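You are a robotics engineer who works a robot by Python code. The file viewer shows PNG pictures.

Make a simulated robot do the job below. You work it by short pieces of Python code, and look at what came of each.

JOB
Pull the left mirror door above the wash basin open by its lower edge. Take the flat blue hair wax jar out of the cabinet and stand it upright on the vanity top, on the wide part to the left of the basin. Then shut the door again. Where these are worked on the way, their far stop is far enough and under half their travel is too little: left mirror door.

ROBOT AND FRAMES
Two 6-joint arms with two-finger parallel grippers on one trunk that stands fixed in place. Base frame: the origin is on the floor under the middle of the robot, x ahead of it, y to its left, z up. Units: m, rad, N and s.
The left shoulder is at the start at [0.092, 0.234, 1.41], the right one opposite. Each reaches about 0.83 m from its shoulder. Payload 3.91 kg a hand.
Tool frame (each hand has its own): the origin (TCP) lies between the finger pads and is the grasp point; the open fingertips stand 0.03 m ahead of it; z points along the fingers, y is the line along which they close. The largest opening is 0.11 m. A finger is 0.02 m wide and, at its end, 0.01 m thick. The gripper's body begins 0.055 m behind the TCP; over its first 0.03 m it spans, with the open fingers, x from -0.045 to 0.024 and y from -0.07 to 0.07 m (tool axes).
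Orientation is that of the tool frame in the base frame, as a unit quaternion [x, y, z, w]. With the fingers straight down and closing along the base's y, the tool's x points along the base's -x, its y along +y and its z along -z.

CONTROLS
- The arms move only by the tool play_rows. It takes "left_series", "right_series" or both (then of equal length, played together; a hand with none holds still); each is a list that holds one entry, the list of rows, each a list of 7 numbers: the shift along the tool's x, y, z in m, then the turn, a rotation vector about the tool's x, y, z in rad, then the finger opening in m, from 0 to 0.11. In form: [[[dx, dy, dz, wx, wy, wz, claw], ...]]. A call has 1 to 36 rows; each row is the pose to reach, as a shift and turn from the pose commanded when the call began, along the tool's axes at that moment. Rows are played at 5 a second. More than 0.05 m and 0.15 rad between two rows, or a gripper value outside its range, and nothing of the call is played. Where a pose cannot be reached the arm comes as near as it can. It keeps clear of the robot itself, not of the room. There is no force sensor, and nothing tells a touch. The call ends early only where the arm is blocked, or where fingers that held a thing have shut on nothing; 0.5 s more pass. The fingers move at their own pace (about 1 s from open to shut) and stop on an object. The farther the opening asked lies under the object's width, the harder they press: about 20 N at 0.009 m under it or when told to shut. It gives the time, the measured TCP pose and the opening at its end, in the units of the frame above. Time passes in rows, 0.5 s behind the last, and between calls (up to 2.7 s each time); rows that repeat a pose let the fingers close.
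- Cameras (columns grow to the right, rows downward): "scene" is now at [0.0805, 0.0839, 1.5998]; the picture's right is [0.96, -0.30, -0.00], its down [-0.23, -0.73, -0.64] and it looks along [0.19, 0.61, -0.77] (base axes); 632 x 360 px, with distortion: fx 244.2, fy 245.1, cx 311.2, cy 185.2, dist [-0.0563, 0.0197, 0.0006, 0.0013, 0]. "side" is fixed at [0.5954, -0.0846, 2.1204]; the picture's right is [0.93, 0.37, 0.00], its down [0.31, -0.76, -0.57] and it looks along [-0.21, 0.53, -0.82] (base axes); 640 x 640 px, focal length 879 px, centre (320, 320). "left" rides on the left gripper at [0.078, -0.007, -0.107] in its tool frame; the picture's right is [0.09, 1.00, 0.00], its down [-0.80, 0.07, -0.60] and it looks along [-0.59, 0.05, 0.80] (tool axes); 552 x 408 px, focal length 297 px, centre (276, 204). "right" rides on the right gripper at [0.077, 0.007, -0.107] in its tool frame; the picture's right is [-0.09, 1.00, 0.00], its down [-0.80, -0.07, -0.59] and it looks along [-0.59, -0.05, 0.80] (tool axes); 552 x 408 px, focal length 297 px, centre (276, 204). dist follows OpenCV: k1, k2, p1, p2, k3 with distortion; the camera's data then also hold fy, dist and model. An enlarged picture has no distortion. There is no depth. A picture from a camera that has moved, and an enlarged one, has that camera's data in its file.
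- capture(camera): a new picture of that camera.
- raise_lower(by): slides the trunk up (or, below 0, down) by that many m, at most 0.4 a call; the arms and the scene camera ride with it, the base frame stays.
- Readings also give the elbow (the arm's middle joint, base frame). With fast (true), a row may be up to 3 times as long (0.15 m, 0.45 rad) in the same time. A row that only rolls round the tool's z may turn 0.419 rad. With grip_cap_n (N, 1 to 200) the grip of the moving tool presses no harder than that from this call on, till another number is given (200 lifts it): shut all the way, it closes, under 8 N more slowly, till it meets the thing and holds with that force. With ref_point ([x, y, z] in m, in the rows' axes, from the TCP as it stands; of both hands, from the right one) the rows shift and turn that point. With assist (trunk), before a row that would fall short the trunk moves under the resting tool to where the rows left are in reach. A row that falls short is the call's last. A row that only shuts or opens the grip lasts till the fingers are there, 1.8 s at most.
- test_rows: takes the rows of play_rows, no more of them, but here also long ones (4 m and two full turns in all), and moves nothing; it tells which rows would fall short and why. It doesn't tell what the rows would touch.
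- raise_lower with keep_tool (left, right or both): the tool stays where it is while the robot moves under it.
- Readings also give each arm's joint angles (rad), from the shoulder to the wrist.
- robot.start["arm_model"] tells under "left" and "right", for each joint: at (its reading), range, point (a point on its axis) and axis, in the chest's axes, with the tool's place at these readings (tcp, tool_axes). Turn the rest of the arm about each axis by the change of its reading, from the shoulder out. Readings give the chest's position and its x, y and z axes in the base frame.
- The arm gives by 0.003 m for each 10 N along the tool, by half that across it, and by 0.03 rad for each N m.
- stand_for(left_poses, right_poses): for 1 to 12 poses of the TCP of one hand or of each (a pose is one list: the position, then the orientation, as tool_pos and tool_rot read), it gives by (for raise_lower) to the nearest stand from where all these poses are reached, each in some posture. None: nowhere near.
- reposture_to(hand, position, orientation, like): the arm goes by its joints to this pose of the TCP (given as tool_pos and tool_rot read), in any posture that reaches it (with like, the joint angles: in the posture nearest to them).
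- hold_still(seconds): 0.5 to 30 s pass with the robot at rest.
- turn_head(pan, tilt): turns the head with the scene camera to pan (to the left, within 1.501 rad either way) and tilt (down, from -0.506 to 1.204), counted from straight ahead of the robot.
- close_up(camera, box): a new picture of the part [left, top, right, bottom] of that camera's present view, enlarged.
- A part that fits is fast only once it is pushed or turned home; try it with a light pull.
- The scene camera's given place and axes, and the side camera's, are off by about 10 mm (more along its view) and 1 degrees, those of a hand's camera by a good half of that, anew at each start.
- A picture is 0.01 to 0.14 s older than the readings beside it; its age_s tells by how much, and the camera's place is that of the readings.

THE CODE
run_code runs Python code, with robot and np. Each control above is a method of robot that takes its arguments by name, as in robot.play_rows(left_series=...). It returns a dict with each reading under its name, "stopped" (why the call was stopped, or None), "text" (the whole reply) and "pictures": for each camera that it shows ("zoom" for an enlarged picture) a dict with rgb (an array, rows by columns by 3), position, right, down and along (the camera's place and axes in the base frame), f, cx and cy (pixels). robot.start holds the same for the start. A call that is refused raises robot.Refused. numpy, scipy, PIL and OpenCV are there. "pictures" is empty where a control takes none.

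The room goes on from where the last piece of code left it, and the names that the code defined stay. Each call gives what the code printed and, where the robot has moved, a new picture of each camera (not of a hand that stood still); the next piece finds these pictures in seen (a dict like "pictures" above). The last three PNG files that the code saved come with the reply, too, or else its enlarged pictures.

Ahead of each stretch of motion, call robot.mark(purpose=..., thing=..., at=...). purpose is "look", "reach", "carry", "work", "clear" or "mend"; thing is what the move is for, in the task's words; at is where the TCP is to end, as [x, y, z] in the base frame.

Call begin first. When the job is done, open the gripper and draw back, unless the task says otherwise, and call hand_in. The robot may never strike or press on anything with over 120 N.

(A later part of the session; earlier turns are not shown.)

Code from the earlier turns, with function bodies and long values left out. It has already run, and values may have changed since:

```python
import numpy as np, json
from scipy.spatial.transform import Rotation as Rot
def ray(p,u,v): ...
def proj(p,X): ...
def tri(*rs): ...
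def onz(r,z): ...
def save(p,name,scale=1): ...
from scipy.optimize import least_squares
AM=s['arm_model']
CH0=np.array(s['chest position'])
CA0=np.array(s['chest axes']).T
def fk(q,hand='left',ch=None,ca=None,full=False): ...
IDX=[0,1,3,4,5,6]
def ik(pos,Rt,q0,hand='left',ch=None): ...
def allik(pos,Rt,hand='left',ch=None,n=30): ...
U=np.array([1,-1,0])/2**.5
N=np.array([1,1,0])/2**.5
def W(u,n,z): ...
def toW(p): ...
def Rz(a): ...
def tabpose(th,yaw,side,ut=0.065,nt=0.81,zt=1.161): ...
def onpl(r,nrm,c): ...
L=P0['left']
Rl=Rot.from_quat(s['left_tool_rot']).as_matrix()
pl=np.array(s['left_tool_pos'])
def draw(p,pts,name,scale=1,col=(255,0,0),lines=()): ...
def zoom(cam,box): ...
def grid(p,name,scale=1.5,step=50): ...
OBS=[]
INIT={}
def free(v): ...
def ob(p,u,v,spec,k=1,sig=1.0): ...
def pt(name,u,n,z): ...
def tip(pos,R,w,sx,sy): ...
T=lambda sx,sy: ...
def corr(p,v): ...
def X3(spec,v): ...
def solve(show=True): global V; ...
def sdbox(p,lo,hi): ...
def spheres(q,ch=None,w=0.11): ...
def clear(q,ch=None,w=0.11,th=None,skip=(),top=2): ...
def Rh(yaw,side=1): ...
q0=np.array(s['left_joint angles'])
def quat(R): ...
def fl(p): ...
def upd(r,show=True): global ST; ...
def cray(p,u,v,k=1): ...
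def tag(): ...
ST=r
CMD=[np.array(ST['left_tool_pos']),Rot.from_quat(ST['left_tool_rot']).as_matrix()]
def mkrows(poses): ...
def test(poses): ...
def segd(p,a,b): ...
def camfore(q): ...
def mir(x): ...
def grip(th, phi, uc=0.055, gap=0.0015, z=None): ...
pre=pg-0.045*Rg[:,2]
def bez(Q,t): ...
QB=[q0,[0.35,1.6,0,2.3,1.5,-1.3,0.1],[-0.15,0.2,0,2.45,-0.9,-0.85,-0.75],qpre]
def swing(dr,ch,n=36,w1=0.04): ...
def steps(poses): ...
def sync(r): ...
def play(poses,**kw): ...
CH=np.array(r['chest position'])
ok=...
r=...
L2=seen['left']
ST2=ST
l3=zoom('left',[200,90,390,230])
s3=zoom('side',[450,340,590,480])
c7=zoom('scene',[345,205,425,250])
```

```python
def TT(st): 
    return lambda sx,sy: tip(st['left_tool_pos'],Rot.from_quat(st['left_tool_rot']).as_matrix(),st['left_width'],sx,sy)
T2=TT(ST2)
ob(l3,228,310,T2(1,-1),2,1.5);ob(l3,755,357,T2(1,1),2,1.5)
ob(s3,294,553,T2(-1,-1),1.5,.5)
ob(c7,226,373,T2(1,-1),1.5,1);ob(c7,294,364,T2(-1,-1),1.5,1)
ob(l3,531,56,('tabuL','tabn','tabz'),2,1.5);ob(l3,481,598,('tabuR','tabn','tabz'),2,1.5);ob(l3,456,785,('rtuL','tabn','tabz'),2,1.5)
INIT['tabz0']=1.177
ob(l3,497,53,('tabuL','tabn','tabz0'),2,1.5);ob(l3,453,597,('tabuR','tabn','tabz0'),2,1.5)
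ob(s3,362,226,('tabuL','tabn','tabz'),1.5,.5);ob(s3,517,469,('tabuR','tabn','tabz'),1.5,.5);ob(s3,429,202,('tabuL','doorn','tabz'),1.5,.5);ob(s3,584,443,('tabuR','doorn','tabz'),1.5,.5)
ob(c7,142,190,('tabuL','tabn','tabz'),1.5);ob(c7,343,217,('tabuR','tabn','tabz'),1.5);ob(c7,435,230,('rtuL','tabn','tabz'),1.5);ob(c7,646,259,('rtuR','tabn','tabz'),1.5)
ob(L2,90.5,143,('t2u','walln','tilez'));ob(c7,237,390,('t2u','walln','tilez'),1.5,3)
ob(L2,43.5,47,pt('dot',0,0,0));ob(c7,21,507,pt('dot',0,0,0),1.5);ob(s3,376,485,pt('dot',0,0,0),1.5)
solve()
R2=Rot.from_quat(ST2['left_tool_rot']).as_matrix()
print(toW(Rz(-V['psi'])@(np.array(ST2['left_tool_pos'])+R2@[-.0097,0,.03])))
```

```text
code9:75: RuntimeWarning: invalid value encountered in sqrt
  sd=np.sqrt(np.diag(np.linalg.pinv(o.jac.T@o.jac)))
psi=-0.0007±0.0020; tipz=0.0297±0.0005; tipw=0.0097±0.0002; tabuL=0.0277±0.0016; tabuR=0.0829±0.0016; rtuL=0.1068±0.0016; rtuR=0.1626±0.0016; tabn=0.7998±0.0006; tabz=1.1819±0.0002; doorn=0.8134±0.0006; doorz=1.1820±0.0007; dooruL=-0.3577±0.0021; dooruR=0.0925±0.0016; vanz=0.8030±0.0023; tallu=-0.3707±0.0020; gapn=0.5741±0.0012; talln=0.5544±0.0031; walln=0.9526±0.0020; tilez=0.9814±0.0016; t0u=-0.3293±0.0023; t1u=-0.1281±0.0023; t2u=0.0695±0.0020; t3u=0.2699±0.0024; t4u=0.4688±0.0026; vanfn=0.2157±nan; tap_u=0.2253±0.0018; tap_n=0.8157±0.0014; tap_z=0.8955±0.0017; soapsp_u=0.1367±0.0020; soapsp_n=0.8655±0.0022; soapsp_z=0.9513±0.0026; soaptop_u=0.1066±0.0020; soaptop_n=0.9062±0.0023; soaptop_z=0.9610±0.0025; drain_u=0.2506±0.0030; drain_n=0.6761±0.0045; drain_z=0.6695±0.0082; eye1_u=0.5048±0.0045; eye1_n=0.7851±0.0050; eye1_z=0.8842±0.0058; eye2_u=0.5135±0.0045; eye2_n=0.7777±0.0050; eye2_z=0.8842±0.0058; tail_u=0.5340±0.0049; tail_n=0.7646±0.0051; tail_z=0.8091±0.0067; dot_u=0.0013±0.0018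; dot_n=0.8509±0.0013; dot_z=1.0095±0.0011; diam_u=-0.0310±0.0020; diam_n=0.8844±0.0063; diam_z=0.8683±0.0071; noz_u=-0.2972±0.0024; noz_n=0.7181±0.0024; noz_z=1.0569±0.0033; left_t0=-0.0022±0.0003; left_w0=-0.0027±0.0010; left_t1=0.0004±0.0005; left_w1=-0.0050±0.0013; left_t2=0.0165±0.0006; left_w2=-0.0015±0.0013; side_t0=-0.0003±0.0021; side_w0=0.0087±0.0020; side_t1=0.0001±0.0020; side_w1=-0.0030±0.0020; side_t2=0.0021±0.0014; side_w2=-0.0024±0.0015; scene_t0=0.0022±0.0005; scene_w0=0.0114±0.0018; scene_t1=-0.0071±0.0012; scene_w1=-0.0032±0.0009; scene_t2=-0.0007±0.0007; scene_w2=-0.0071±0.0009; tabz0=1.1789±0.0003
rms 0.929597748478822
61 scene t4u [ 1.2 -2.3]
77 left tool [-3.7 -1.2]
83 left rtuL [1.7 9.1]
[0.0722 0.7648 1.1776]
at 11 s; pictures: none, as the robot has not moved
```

```python
del OBS[83];solve(False)
c=robot.capture(camera='left');print(c['text'],c.keys())
p=c['pictures']['left'];print(p['position'],p['right'],p['along'])
B0=np.c_[L['right'],L['down'],L['along']];RC=Rl.T@B0;TC=Rl.T@(L['position']-pl);print(RC,TC)
def campose(p):
    B=np.c_[p['right'],p['down'],p['along']];R=Rot.from_matrix(B@RC.T).as_matrix();return p['position']-R@TC,R
pp,RR=campose(p);print(toW(pp),toW(CMD[0]),Rot.from_matrix(RR@CMD[1].T).as_rotvec())
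print({k:round(V[k],4) for k in('psi','tabuL','tabuR','tabn','tabz','tabz0','doorn','dooruL','dooruR','vanz')})
H=W(V['dooruL']+0.004,V['doorn']+0.008,0)
CH=np.array(ST['chest position'])
def phi_of(th): return 25+np.interp(th,[0,8,20,65],[0,0,6,50])
q=np.array(ST['left_joint angles'])
ps=[]
for th in np.arange(0,66,5.):
    p_,R_=grip(th,phi_of(th),z=1.1805);ps.append((p_,R_,0.0));q,e=ik(p_,R_,q,ch=CH)
    print(th,phi_of(th),q[IDX].round(2),round(e,4),toW(p_).round(3),clear(q,CH,0.003,skip=('mirror',)))
t=test(ps)
```

```text
rms 0.6270015938524897
61 scene t4u [ 1.1 -2.3]
77 left tool [-3.4 -1.1]
taken dict_keys(['stopped', 'text', 'taken', 'pictures'])
[0.4614 0.391  1.1694] [-0.0885  0.0256  0.9957] [0.8322 0.5511 0.0598]
[[ 0.0872 -0.8007 -0.5926]
 [ 0.9962  0.0702  0.0516]
 [ 0.0002 -0.5948  0.8038]] [ 0.0791 -0.0076 -0.1059]
[0.0769 0.7321 1.1781] [0.078  0.7359 1.1754] [ 0.0045 -0.0068 -0.0015]
{'psi': np.float64(-0.0012), 'tabuL': np.float64(0.0274), 'tabuR': np.float64(0.0825), 'tabn': np.float64(0.7996), 'tabz': np.float64(1.1821), 'tabz0': np.float64(1.1789), 'doorn': np.float64(0.8132), 'dooruL': np.float64(-0.3578), 'dooruR': np.float64(0.0923), 'vanz': np.float64(0.8039)}
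0.0 25.0 [ 0.39  0.32  1.38 -1.18 -1.26 -0.21] 0.0 [0.059 0.78  1.18 ] [(0.125, 'back', 'finger'), (0.207, 'tap', 'body')]
5.0 25.0 [ 0.27  0.29  1.58 -1.17 -1.22 -0.28] 0.0 [0.054 0.745 1.181] [(0.137, 'back', 'finger'), (0.216, 'tap', 'body')]
10.0 26.0 [ 0.16  0.26  1.74 -1.16 -1.17 -0.34] 0.0 [0.046 0.709 1.18 ] [(0.155, 'back', 'finger'), (0.217, 'spray', 'cam')]
15.0 28.5 [ 0.06  0.22  1.87 -1.17 -1.13 -0.39] 0.0 [0.036 0.675 1.18 ] [(0.178, 'back', 'finger'), (0.217, 'spray', 'cam')]
20.0 31.0 [-0.04  0.17  1.99 -1.18 -1.08 -0.42] 0.0 [0.023 0.641 1.18 ] [(0.203, 'back', 'finger'), (0.22, 'spray', 'cam')]
25.0 35.888888888888886 [-0.14  0.11  2.08 -1.22 -1.04 -0.44] 0.0 [0.009 0.608 1.18 ] [(0.229, 'spray', 'finger'), (0.23, 'back', 'finger')]
30.0 40.77777777777778 [-0.24  0.05  2.17 -1.26 -0.99 -0.44] 0.0 [-0.008  0.577  1.18 ] [(0.221, 'spray', 'finger'), (0.256, 'back', 'finger')]
35.0 45.666666666666664 [-0.35 -0.01  2.24 -1.3  -0.93 -0.43] 0.0 [-0.028  0.548  1.18 ] [(0.216, 'spray', 'finger'), (0.282, 'back', 'finger')]
40.0 50.55555555555556 [-0.46 -0.06  2.31 -1.34 -0.86 -0.38] 0.0 [-0.051  0.52   1.18 ] [(0.213, 'spray', 'finger'), (0.275, 'tall', 'cam')]
45.0 55.44444444444444 [-0.59 -0.08  2.36 -1.38 -0.8  -0.31] 0.0 [-0.076  0.494  1.18 ] [(0.214, 'spray', 'finger'), (0.268, 'tall', 'cam')]
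50.0 60.33333333333333 [-0.72 -0.08  2.4  -1.43 -0.76 -0.2 ] 0.0 [-0.102  0.471  1.18 ] [(0.218, 'spray', 'finger'), (0.261, 'tall', 'finger')]
55.0 65.22222222222223 [-0.84 -0.05  2.42 -1.48 -0.74 -0.06] 0.0 [-0.131  0.45   1.18 ] [(0.224, 'spray', 'finger'), (0.239, 'tall', 'finger')]
60.0 70.11111111111111 [-0.96  0.01  2.42 -1.54 -0.76  0.11] 0.0 [-0.162  0.431  1.18 ] [(0.218, 'tall', 'finger'), (0.233, 'spray', 'finger')]
65.0 75.0 [-1.08  0.09  2.41 -1.6  -0.8   0.28] 0.0 [-0.194  0.415  1.18 ] [(0.199, 'tall', 'finger'), (0.237, 'handle', 'finger')]
every row is in reach
at 11 s; pictures: scene, side
```

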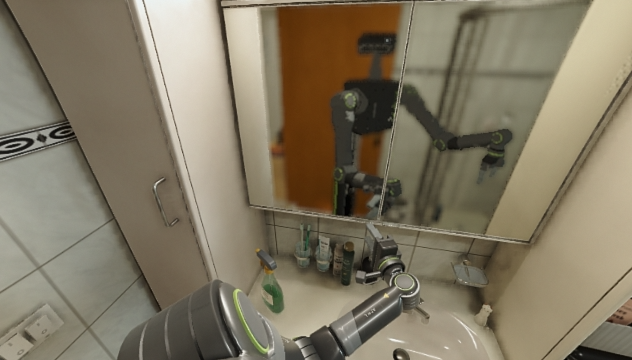

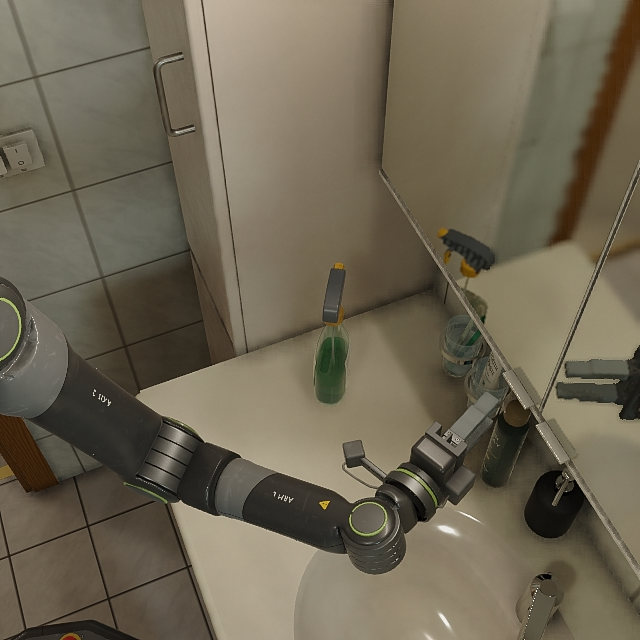

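```python
from scipy.spatial.transform import Slerp
def line(a,b,n,ease=True):
    sl=Slerp([0,1],Rot.from_matrix([a[1],b[1]]));out=[]
    for i in range(1,n+1):
        x=i/n;t=(3*x*x-2*x**3) if ease else x
        out.append((a[0]+t*(b[0]-a[0]),sl(t).as_matrix(),a[2]+x*(b[2]-a[2])))
    return out
OFF=CMD[0]-np.array(ST['left_tool_pos'])
pg,Rg=grip(0,25,uc=0.057,gap=0.002,z=1.1802)
robot.mark(purpose='reach',thing='lower edge of the left mirror door',at=fl(pg))
r=play(line((CMD[0],CMD[1],0.04),(pg+OFF,Rg,0.022),6))
s4=zoom('side',[470,340,580,450]);l4=zoom('left',[200,70,390,210]);c8=zoom('scene',[345,200,425,245])
save(s4,'a.png',1.5);save(l4,'b.png',1.5);save(c8,'c.png',1.5)
R2=Rot.from_quat(ST['left_tool_rot']).as_matrix();print(toW(np.array(ST['left_tool_pos'])+R2@[-.0097,0,.03]))
```

```text
t 12.0 stopped None tcp [0.0618 0.7758 1.1796] z [-0.422  0.907  0.005] y [ 0.    -0.005  1.   ] w 0.0224 q [0.38, 0.314, 0.0, 1.403, -1.194, -1.271, -0.211] chest [0.0054, -0.0019, 1.4395]
err [-0.0005 -0.0064  0.0013] rot [ 0.0037 -0.0035 -0.0005]
[0.0579 0.8071 1.1798]
at 12 s; pictures: scene, left, side, a.png, b.png, c.png
```

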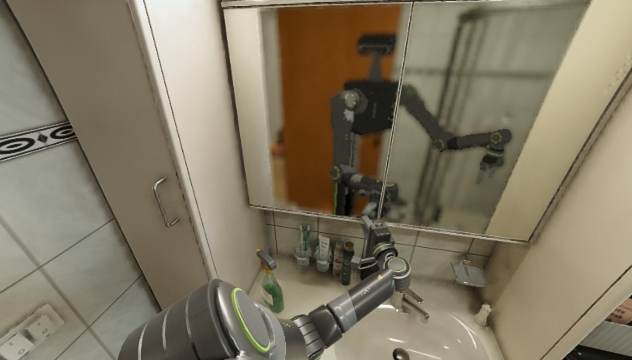

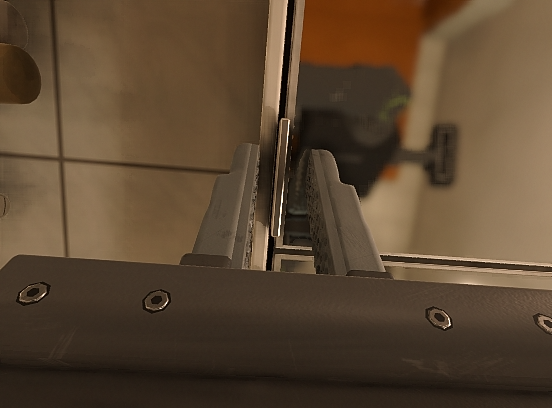

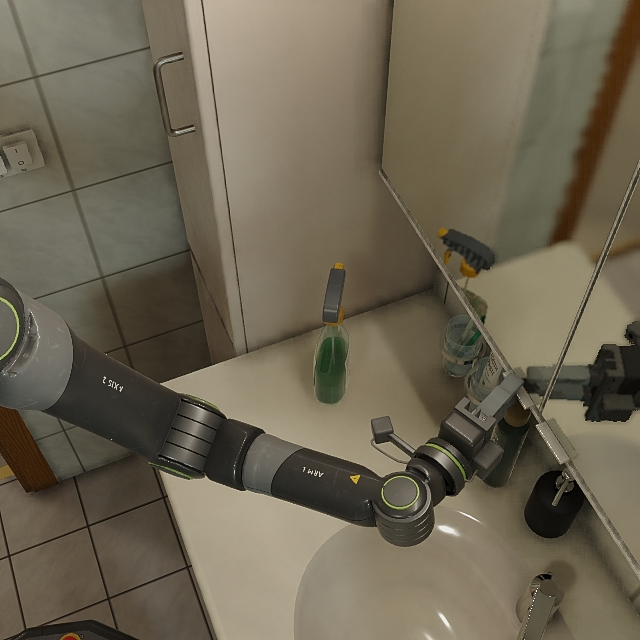

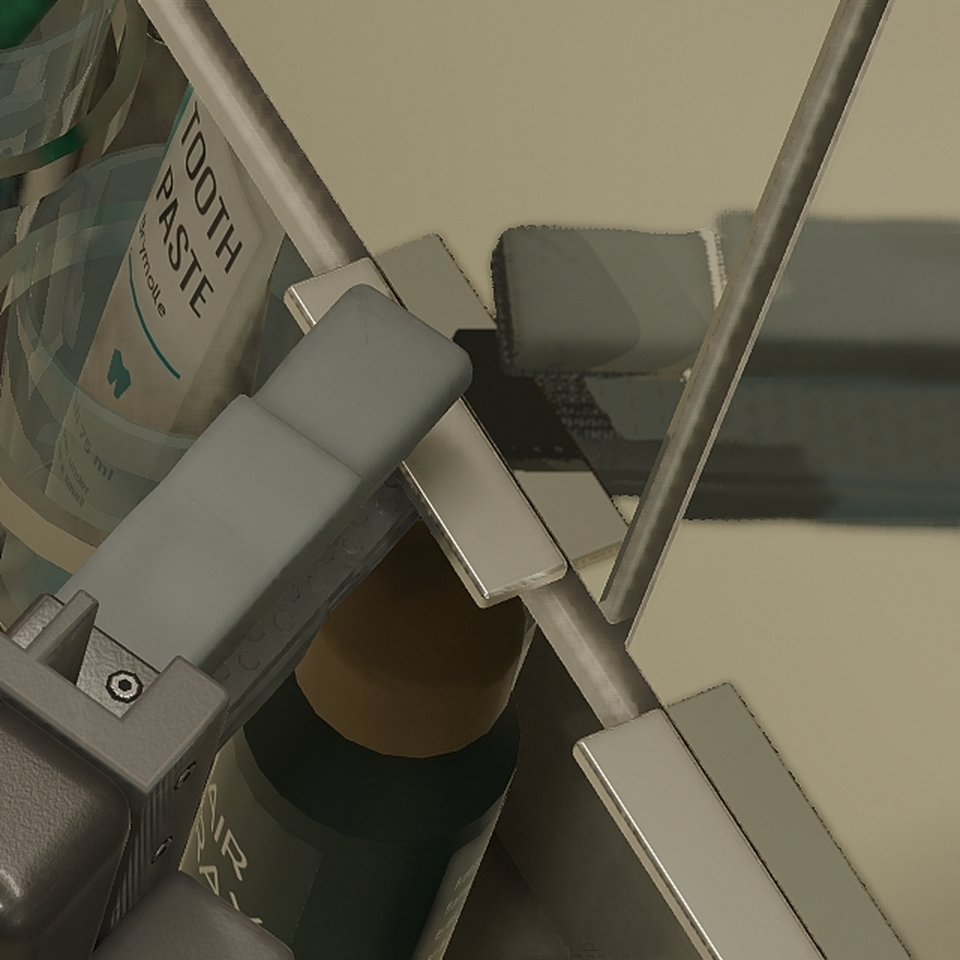

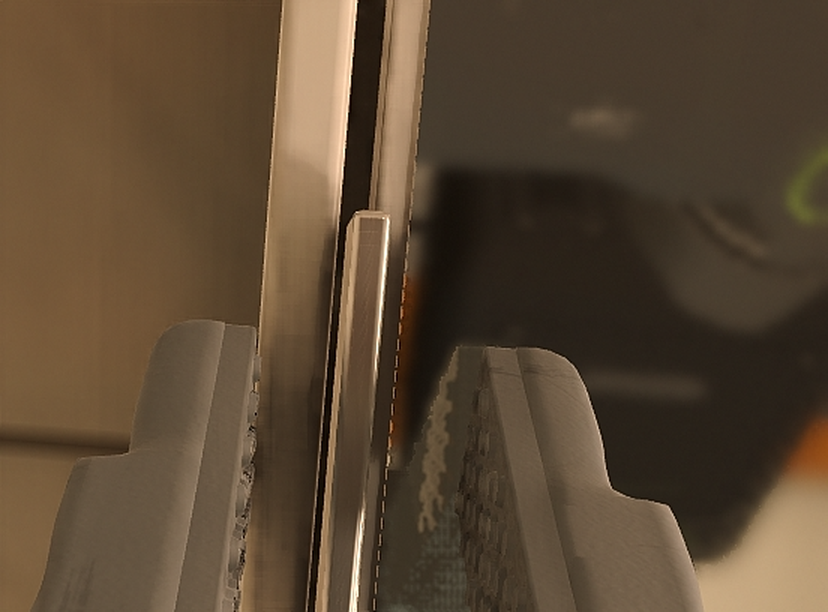

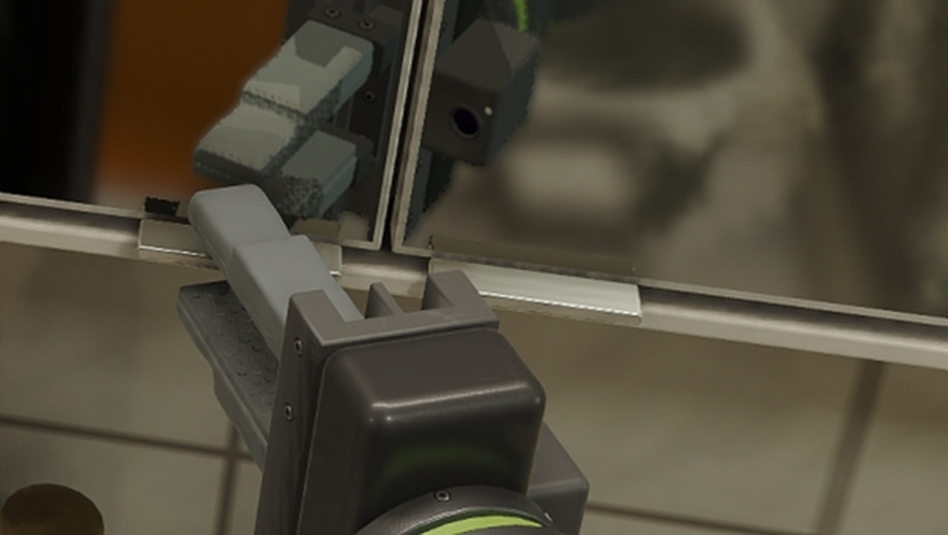

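```python
def arc(th0,th1,n,uc=0.057,gap=0.002,z=1.1798,w=0.0,phif=None):
    out=[];phif=phif or phi_of
    for i in range(1,n+1):
        x=i/n;t=0.25*x+0.75*(3*x*x-2*x**3);th=th0+t*(th1-th0)
        p_,R_=grip(th,phif(th),uc=uc,gap=gap,z=z);out.append((p_,R_,w))
    return out
ps=arc(0,30,16,uc=0.058,gap=0.003)
robot.mark(purpose='work',thing='left mirror door',at=fl(ps[-1][0]))
r=play([(CMD[0],CMD[1],0.0)]+ps)
```

```text
t 16.4 stopped None tcp [-0.0068  0.5718  1.1797] z [-0.179  0.984 -0.004] y [0.004 0.005 1.   ] w 0.004 q [-0.258, 0.012, 0.0, 2.187, -1.276, -0.963, -0.452] chest [0.0064, -0.0001, 1.4393]
err [-0.0002 -0.0027 -0.0001] rot [-0.001   0.0062 -0.0086]
at 16 s; pictures: scene, left, side
```

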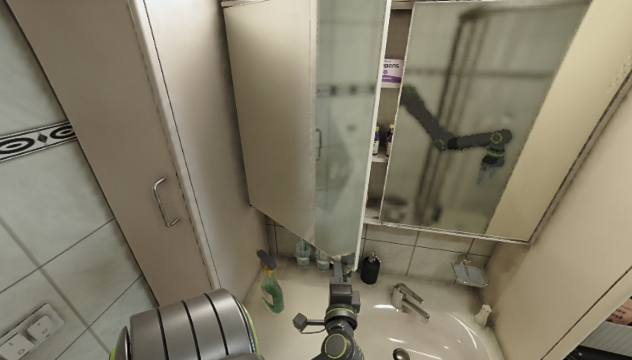

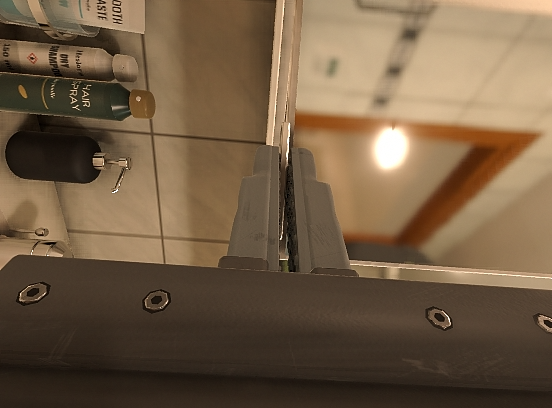

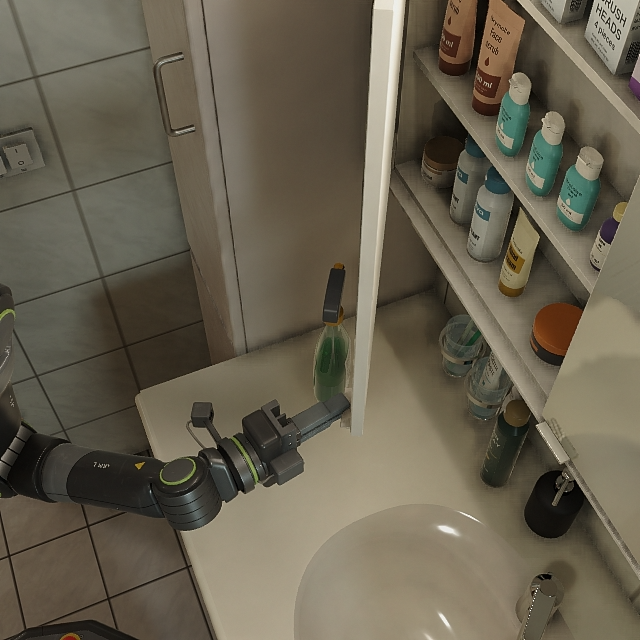

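```python
tag();S3=seen['side'];C3=seen['scene'];ST3=ST
s5=zoom('side',[285,355,395,465]);s6=zoom('side',[500,280,610,390]);s7=zoom('side',[380,90,530,240])
save(s5,'a.png',1.5);save(s6,'b.png',1.5);save(s7,'c.png',1.5)
```

```text
at 16 s; pictures: a.png, b.png, c.png
```

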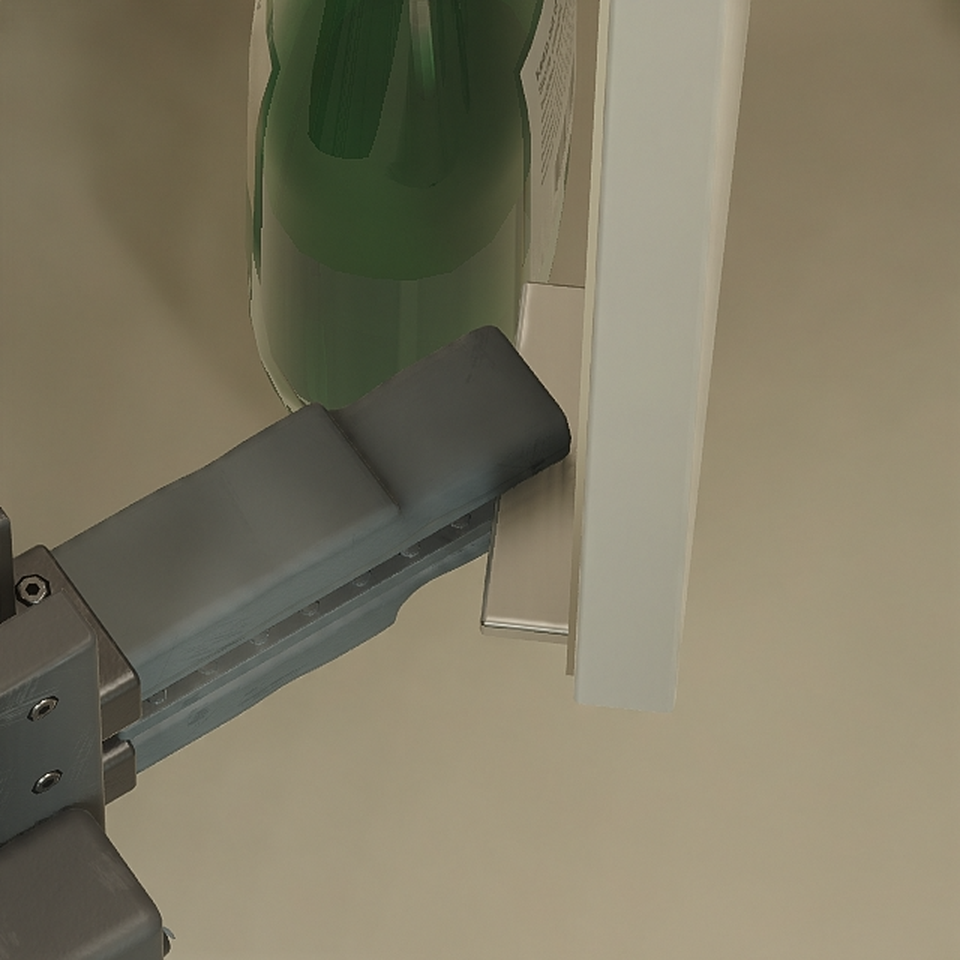

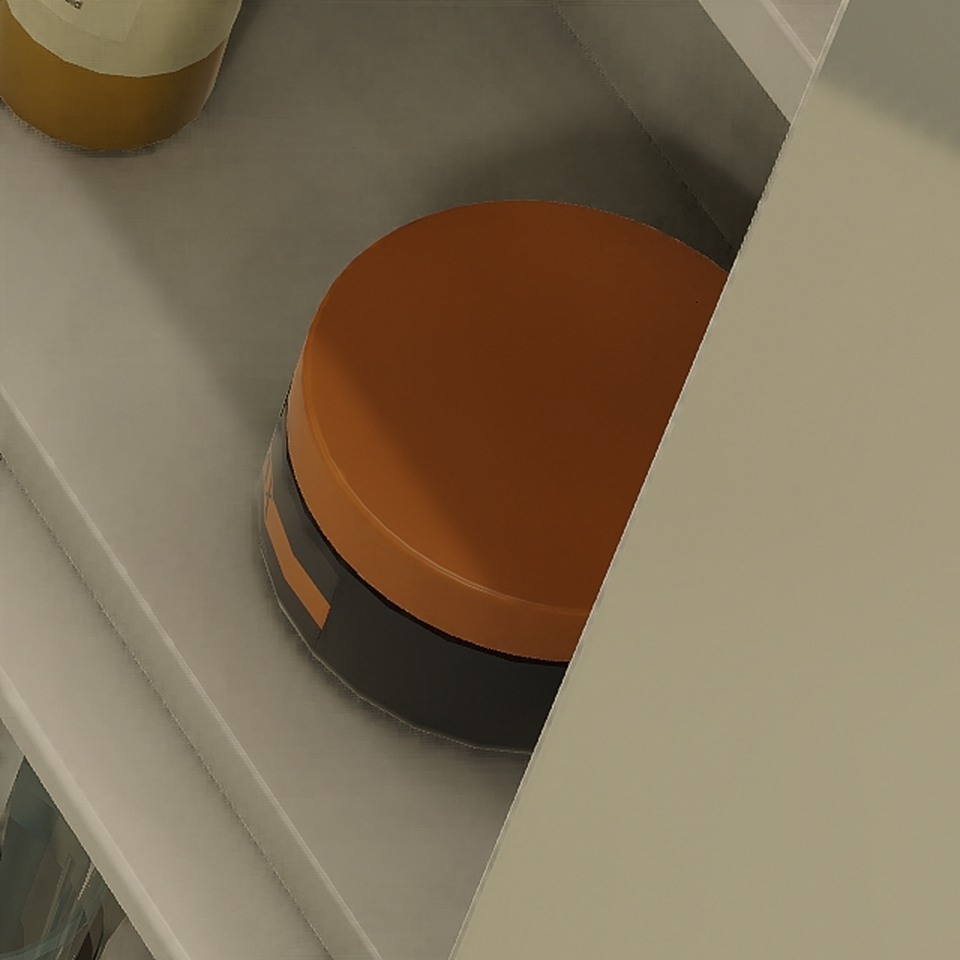

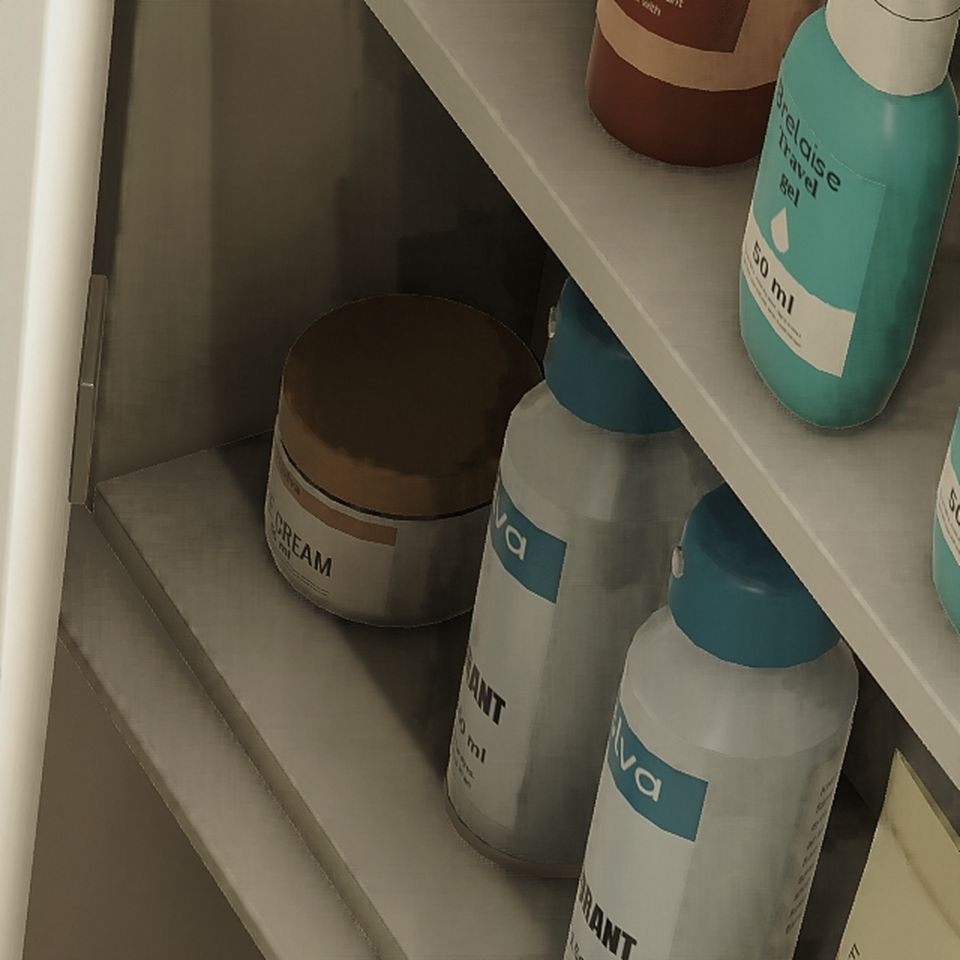

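```python
fr=onz(cray(s5,482,625,1.5),V['tabz']);fL=onz(cray(s5,526,283,1.5),V['tabz'])
d1=onz(cray(s5,575,703,1.5),V['tabz0']);d2=onz(cray(s5,676,711,1.5),V['tabz0'])
print(toW(fr),toW(fL),np.linalg.norm(fr-fL),np.degrees(np.arctan2(*(-toW(fr-fL)[1],toW(fr-fL)[0]))),'thick',np.linalg.norm(d1-d2))
f0=X3(('tabuR','tabn','tabz'),V)
print('radius',np.linalg.norm((f0-H)[:2]),np.linalg.norm((fr-H)[:2]))
ang=lambda x:np.degrees(np.arctan2(-toW(x-H)[1],toW(x-H)[0]))
th=ang(fr)-ang(f0);print(th)
R2=Rot.from_quat(ST['left_tool_rot']).as_matrix();cn=np.array(ST['left_tool_pos'])+R2@[-.0097,0,.03]
print('corner in door frame',toW(H+Rz(np.radians(th))@(cn-H)))
print('hinge visual',toW(onpl(cray(s7,79,503,1.5),N,0.826)))
print('jar',toW(onz(cray(s6,550,405,1.5),1.225)))
```

```text
[0.0184 0.5812 1.1821] [-0.0295  0.609   1.1821] 0.0553961727144229 30.128560501312155 thick 0.013909226268245005
radius 0.4378617497688395 0.4429049971777701
29.96598866582374
corner in door frame [0.0594 0.8076 1.1795]
hinge visual [-0.3476  0.826   1.1847]
jar [0.0184 0.8823 1.225 ]
at 16 s; pictures: none, as the robot has not moved
```

```python
H=W(V['dooruL']+0.001,V['doorn']+0.001,0)
def doorframe(x,th): return toW(H+Rz(np.radians(th))@(np.array(x)-H))
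cc_=CMD[0]+CMD[1]@[-.0097,0,.03];print(doorframe(cc_,30),doorframe(cn,30),doorframe(fr,30))
ps=arc(30,63,16,uc=0.0555,gap=0.002)
robot.mark(purpose='work',thing='left mirror door',at=fl(ps[-1][0]))
r=play(ps)
```

```text
[0.0541 0.8107 1.1798] [0.0555 0.8084 1.1795] [0.0846 0.8    1.1821]
NOT PLAYED left hand would fall short: row 8, 9, 10, 11, 12, 13, 14, 15, 16 (row 8: the arm would meet the robot's body; short by 0.009 m and 0.0 rad; another posture of the arm reaches the last pose; with assist the robot looks for a place from which the rows are in reach)
at 16 s; pictures: scene, side
```

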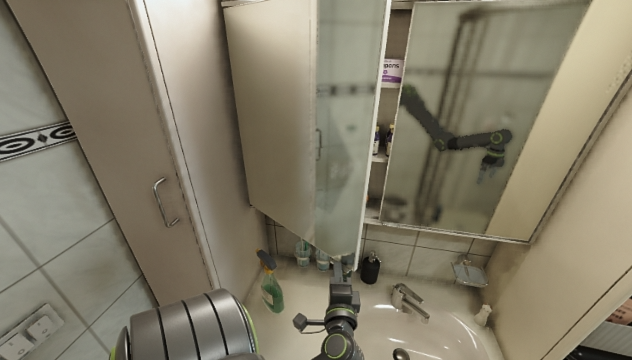

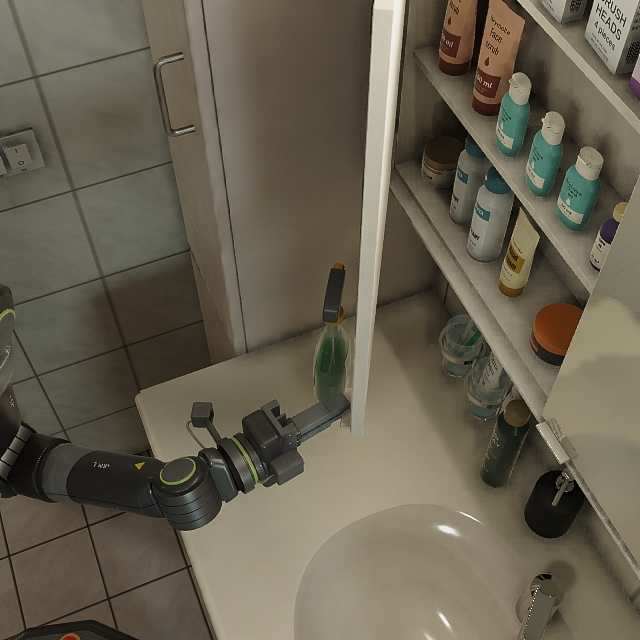

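```python
phi2=lambda th: np.interp(th,[30,45,55,62],[phi_of(30),48,56,66])
ps=arc(30,62,16,uc=0.055,gap=0.002,phif=phi2)
q=np.array(ST['left_joint angles'])
for p_,R_,w in ps[1::2]:
    q,e=ik(p_,R_,q,ch=CH);print(q[IDX].round(2),round(e,4),clear(q,CH,0.003))
robot.mark(purpose='work',thing='left mirror door',at=fl(ps[-1][0]))
r=play(ps)
```

```text
[-0.29  0.01  2.2  -1.28 -0.94 -0.44] 0.0 [(0.206, 'mirror', 'finger'), (0.221, 'spray', 'finger')]
[-0.39 -0.01  2.27 -1.28 -0.87 -0.42] 0.0 [(0.218, 'spray', 'finger'), (0.228, 'mirror', 'finger')]
[-0.53 -0.02  2.33 -1.29 -0.78 -0.36] 0.0 [(0.216, 'spray', 'finger'), (0.255, 'mirror', 'finger')]
[-0.69 -0.01  2.39 -1.33 -0.69 -0.24] 0.0 [(0.218, 'spray', 'finger'), (0.252, 'tall', 'cam')]
[-0.83  0.02  2.41 -1.43 -0.65 -0.06] 0.0 [(0.223, 'spray', 'finger'), (0.245, 'tall', 'cam')]
[-0.96  0.06  2.42 -1.54 -0.65  0.13] 0.0 [(0.23, 'spray', 'finger'), (0.238, 'tall', 'finger')]
[-1.03  0.08  2.41 -1.61 -0.68  0.25] 0.0 [(0.223, 'tall', 'finger'), (0.238, 'spray', 'finger')]
[-1.07  0.09  2.41 -1.64 -0.7   0.32] 0.0 [(0.216, 'tall', 'finger'), (0.242, 'spray', 'finger')]
t 20.3 stopped None tcp [-0.1766  0.418   1.1783] z [-0.065  0.998 -0.002] y [0.002 0.002 1.   ] w 0.004 q [-1.087, 0.079, 0.0, 2.407, -1.672, -0.689, 0.346] chest [0.0048, 0.0021, 1.4404]
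err [-0.0028 -0.0006 -0.0015] rot [-0.0003  0.0031 -0.0044]
at 20 s; pictures: scene, left, side
```

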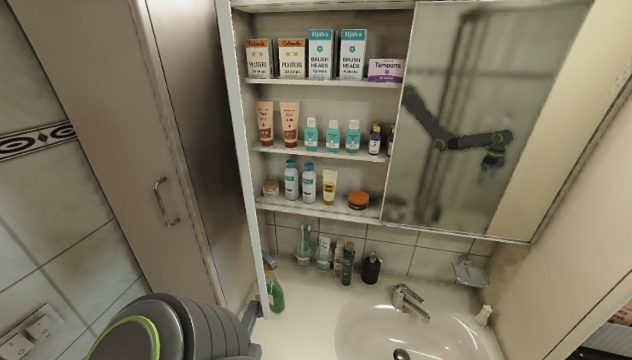

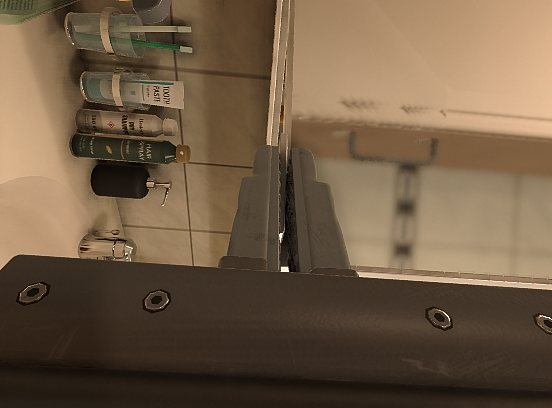

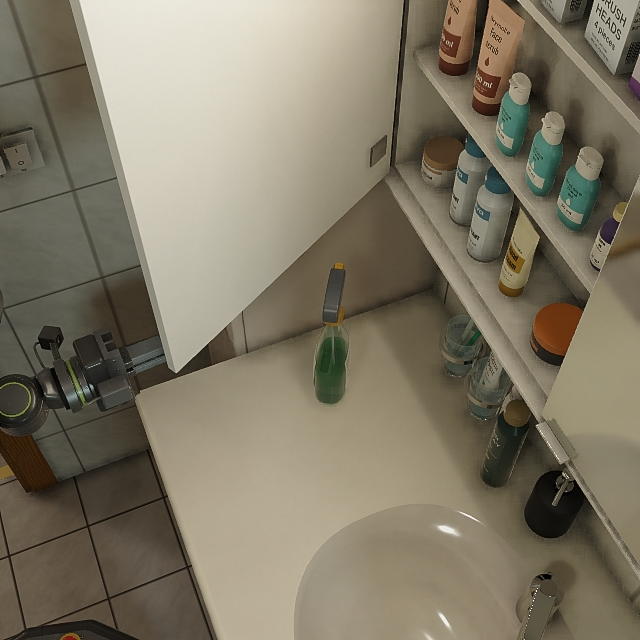

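```python
tag();S4=seen['side'];C4=seen['scene'];ST4=ST
c9=zoom('scene',[315,175,405,226]);c10=zoom('scene',[220,90,460,226]);c11=zoom('scene',[220,0,440,125])
save(c9,'a.png',2);save(c10,'b.png',2);save(c11,'c.png',1.5)
```

```text
at 20 s; pictures: a.png, b.png, c.png
```

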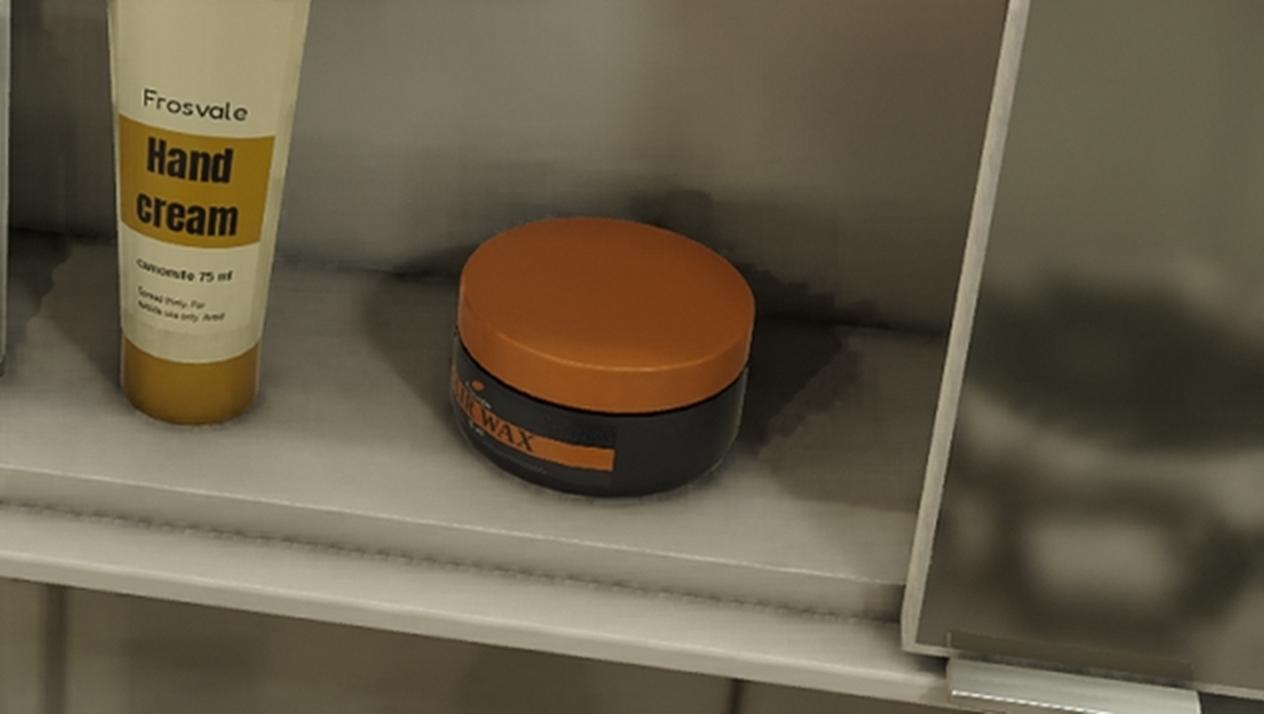

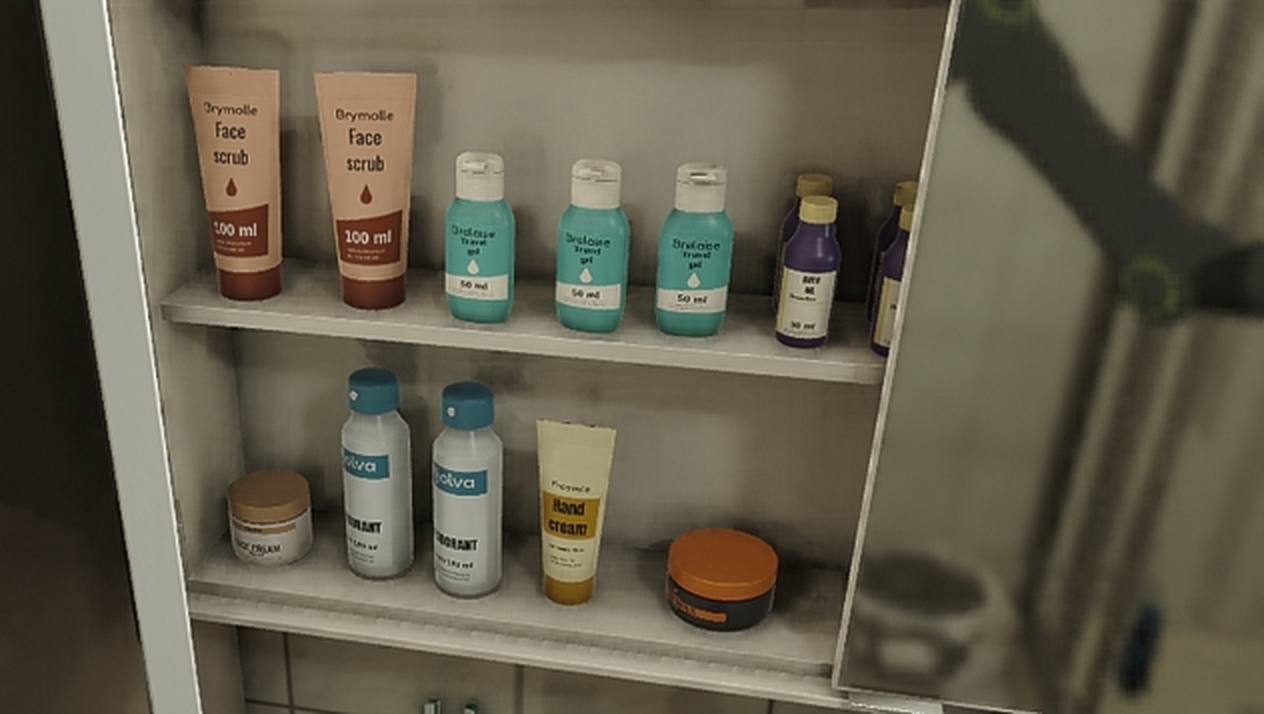

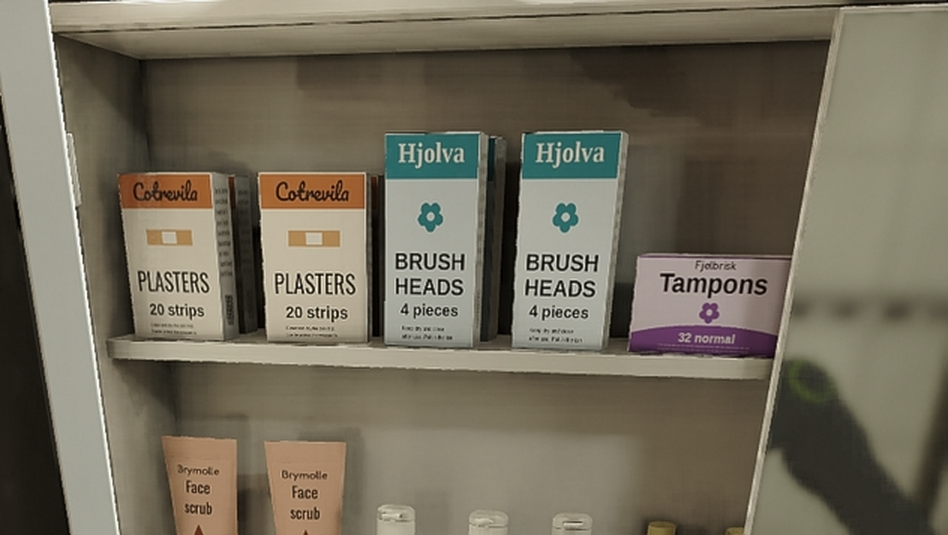

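```python
top=[cray(s6,*p,1.5) for p in [(525,200),(400,234),(325,300),(650,225),(725,270),(330,450),(400,545),(500,597)]]+[cray(c9,*p,2) for p in [(595,217),(500,232),(460,280),(690,238),(754,305),(500,341),(620,369),(710,354)]]
def f(x): return [np.linalg.norm(toW(onz(r_,x[2]))[:2]-x[:2])-x[3] for r_ in top]
o=least_squares(f,[0.02,0.88,1.225,0.035]);J=o.x;print('lid',J,o.fun.round(4))
bot=[cray(s6,*p,1.5) for p in [(320,660),(400,720),(500,748)]]+[cray(c9,*p,2) for p in [(520,478),(600,495),(690,480)]]
for zz in (1.185,1.19,1.195): print(zz,[round(np.linalg.norm(toW(onz(r_,zz))[:2]-J[:2]),4) for r_ in bot])
def uline(*rs):
    rr=[]
    for o_,d_ in rs:
        o2=o_-U*(o_@U);d2=d_-U*(d_@U);rr.append((o2,d2/np.linalg.norm(d2)))
    return toW(tri(*rr)[0])
print('shelf0 edge',uline(cray(s6,150,610,1.5),cray(c9,600,543,2)))
print('shelf1 top edge',uline(cray(s7,640,280,1.5),cray(c10,400,322,2)),'lower',uline(cray(s7,610,322,1.5),cray(c10,400,340,2)))
print('right door edge',toW(onpl(cray(c9,903,640,2),N,0.8145)))
print('tube',toW(tri(cray(c10,615,428,2),cray(S4,540,236))[0]),toW(onz(cray(c9,190,424,2),1.19)))
s8=zoom('side',[110,300,220,410]);save(s8,'a.png',1.5)
```

```text
lid [0.0207 0.8823 1.2285 0.0359] [-0.0001 -0.0007  0.0003 -0.0001 -0.0005 -0.0006  0.0004  0.0001  0.0002
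  0.0001 -0.0001  0.0005  0.0002  0.0015 -0.0005 -0.0007]
1.185 [np.float64(0.0319), np.float64(0.0312), np.float64(0.0305), np.float64(0.0275), np.float64(0.0259), np.float64(0.0294)]
1.19 [np.float64(0.0348), np.float64(0.0347), np.float64(0.0339), np.float64(0.0337), np.float64(0.0331), np.float64(0.0333)]
1.195 [np.float64(0.0378), np.float64(0.0382), np.float64(0.0373), np.float64(0.0403), np.float64(0.0403), np.float64(0.0383)]
shelf0 edge [0.     0.8299 1.1896]
shelf1 top edge [0.     0.8452 1.3909] lower [0.     0.8412 1.3808]
right door edge [0.0972 0.8145 1.1843]
tube [-0.0559  0.8717  1.3208] [-0.0782  0.8578  1.19  ]
at 20 s; pictures: a.png
```

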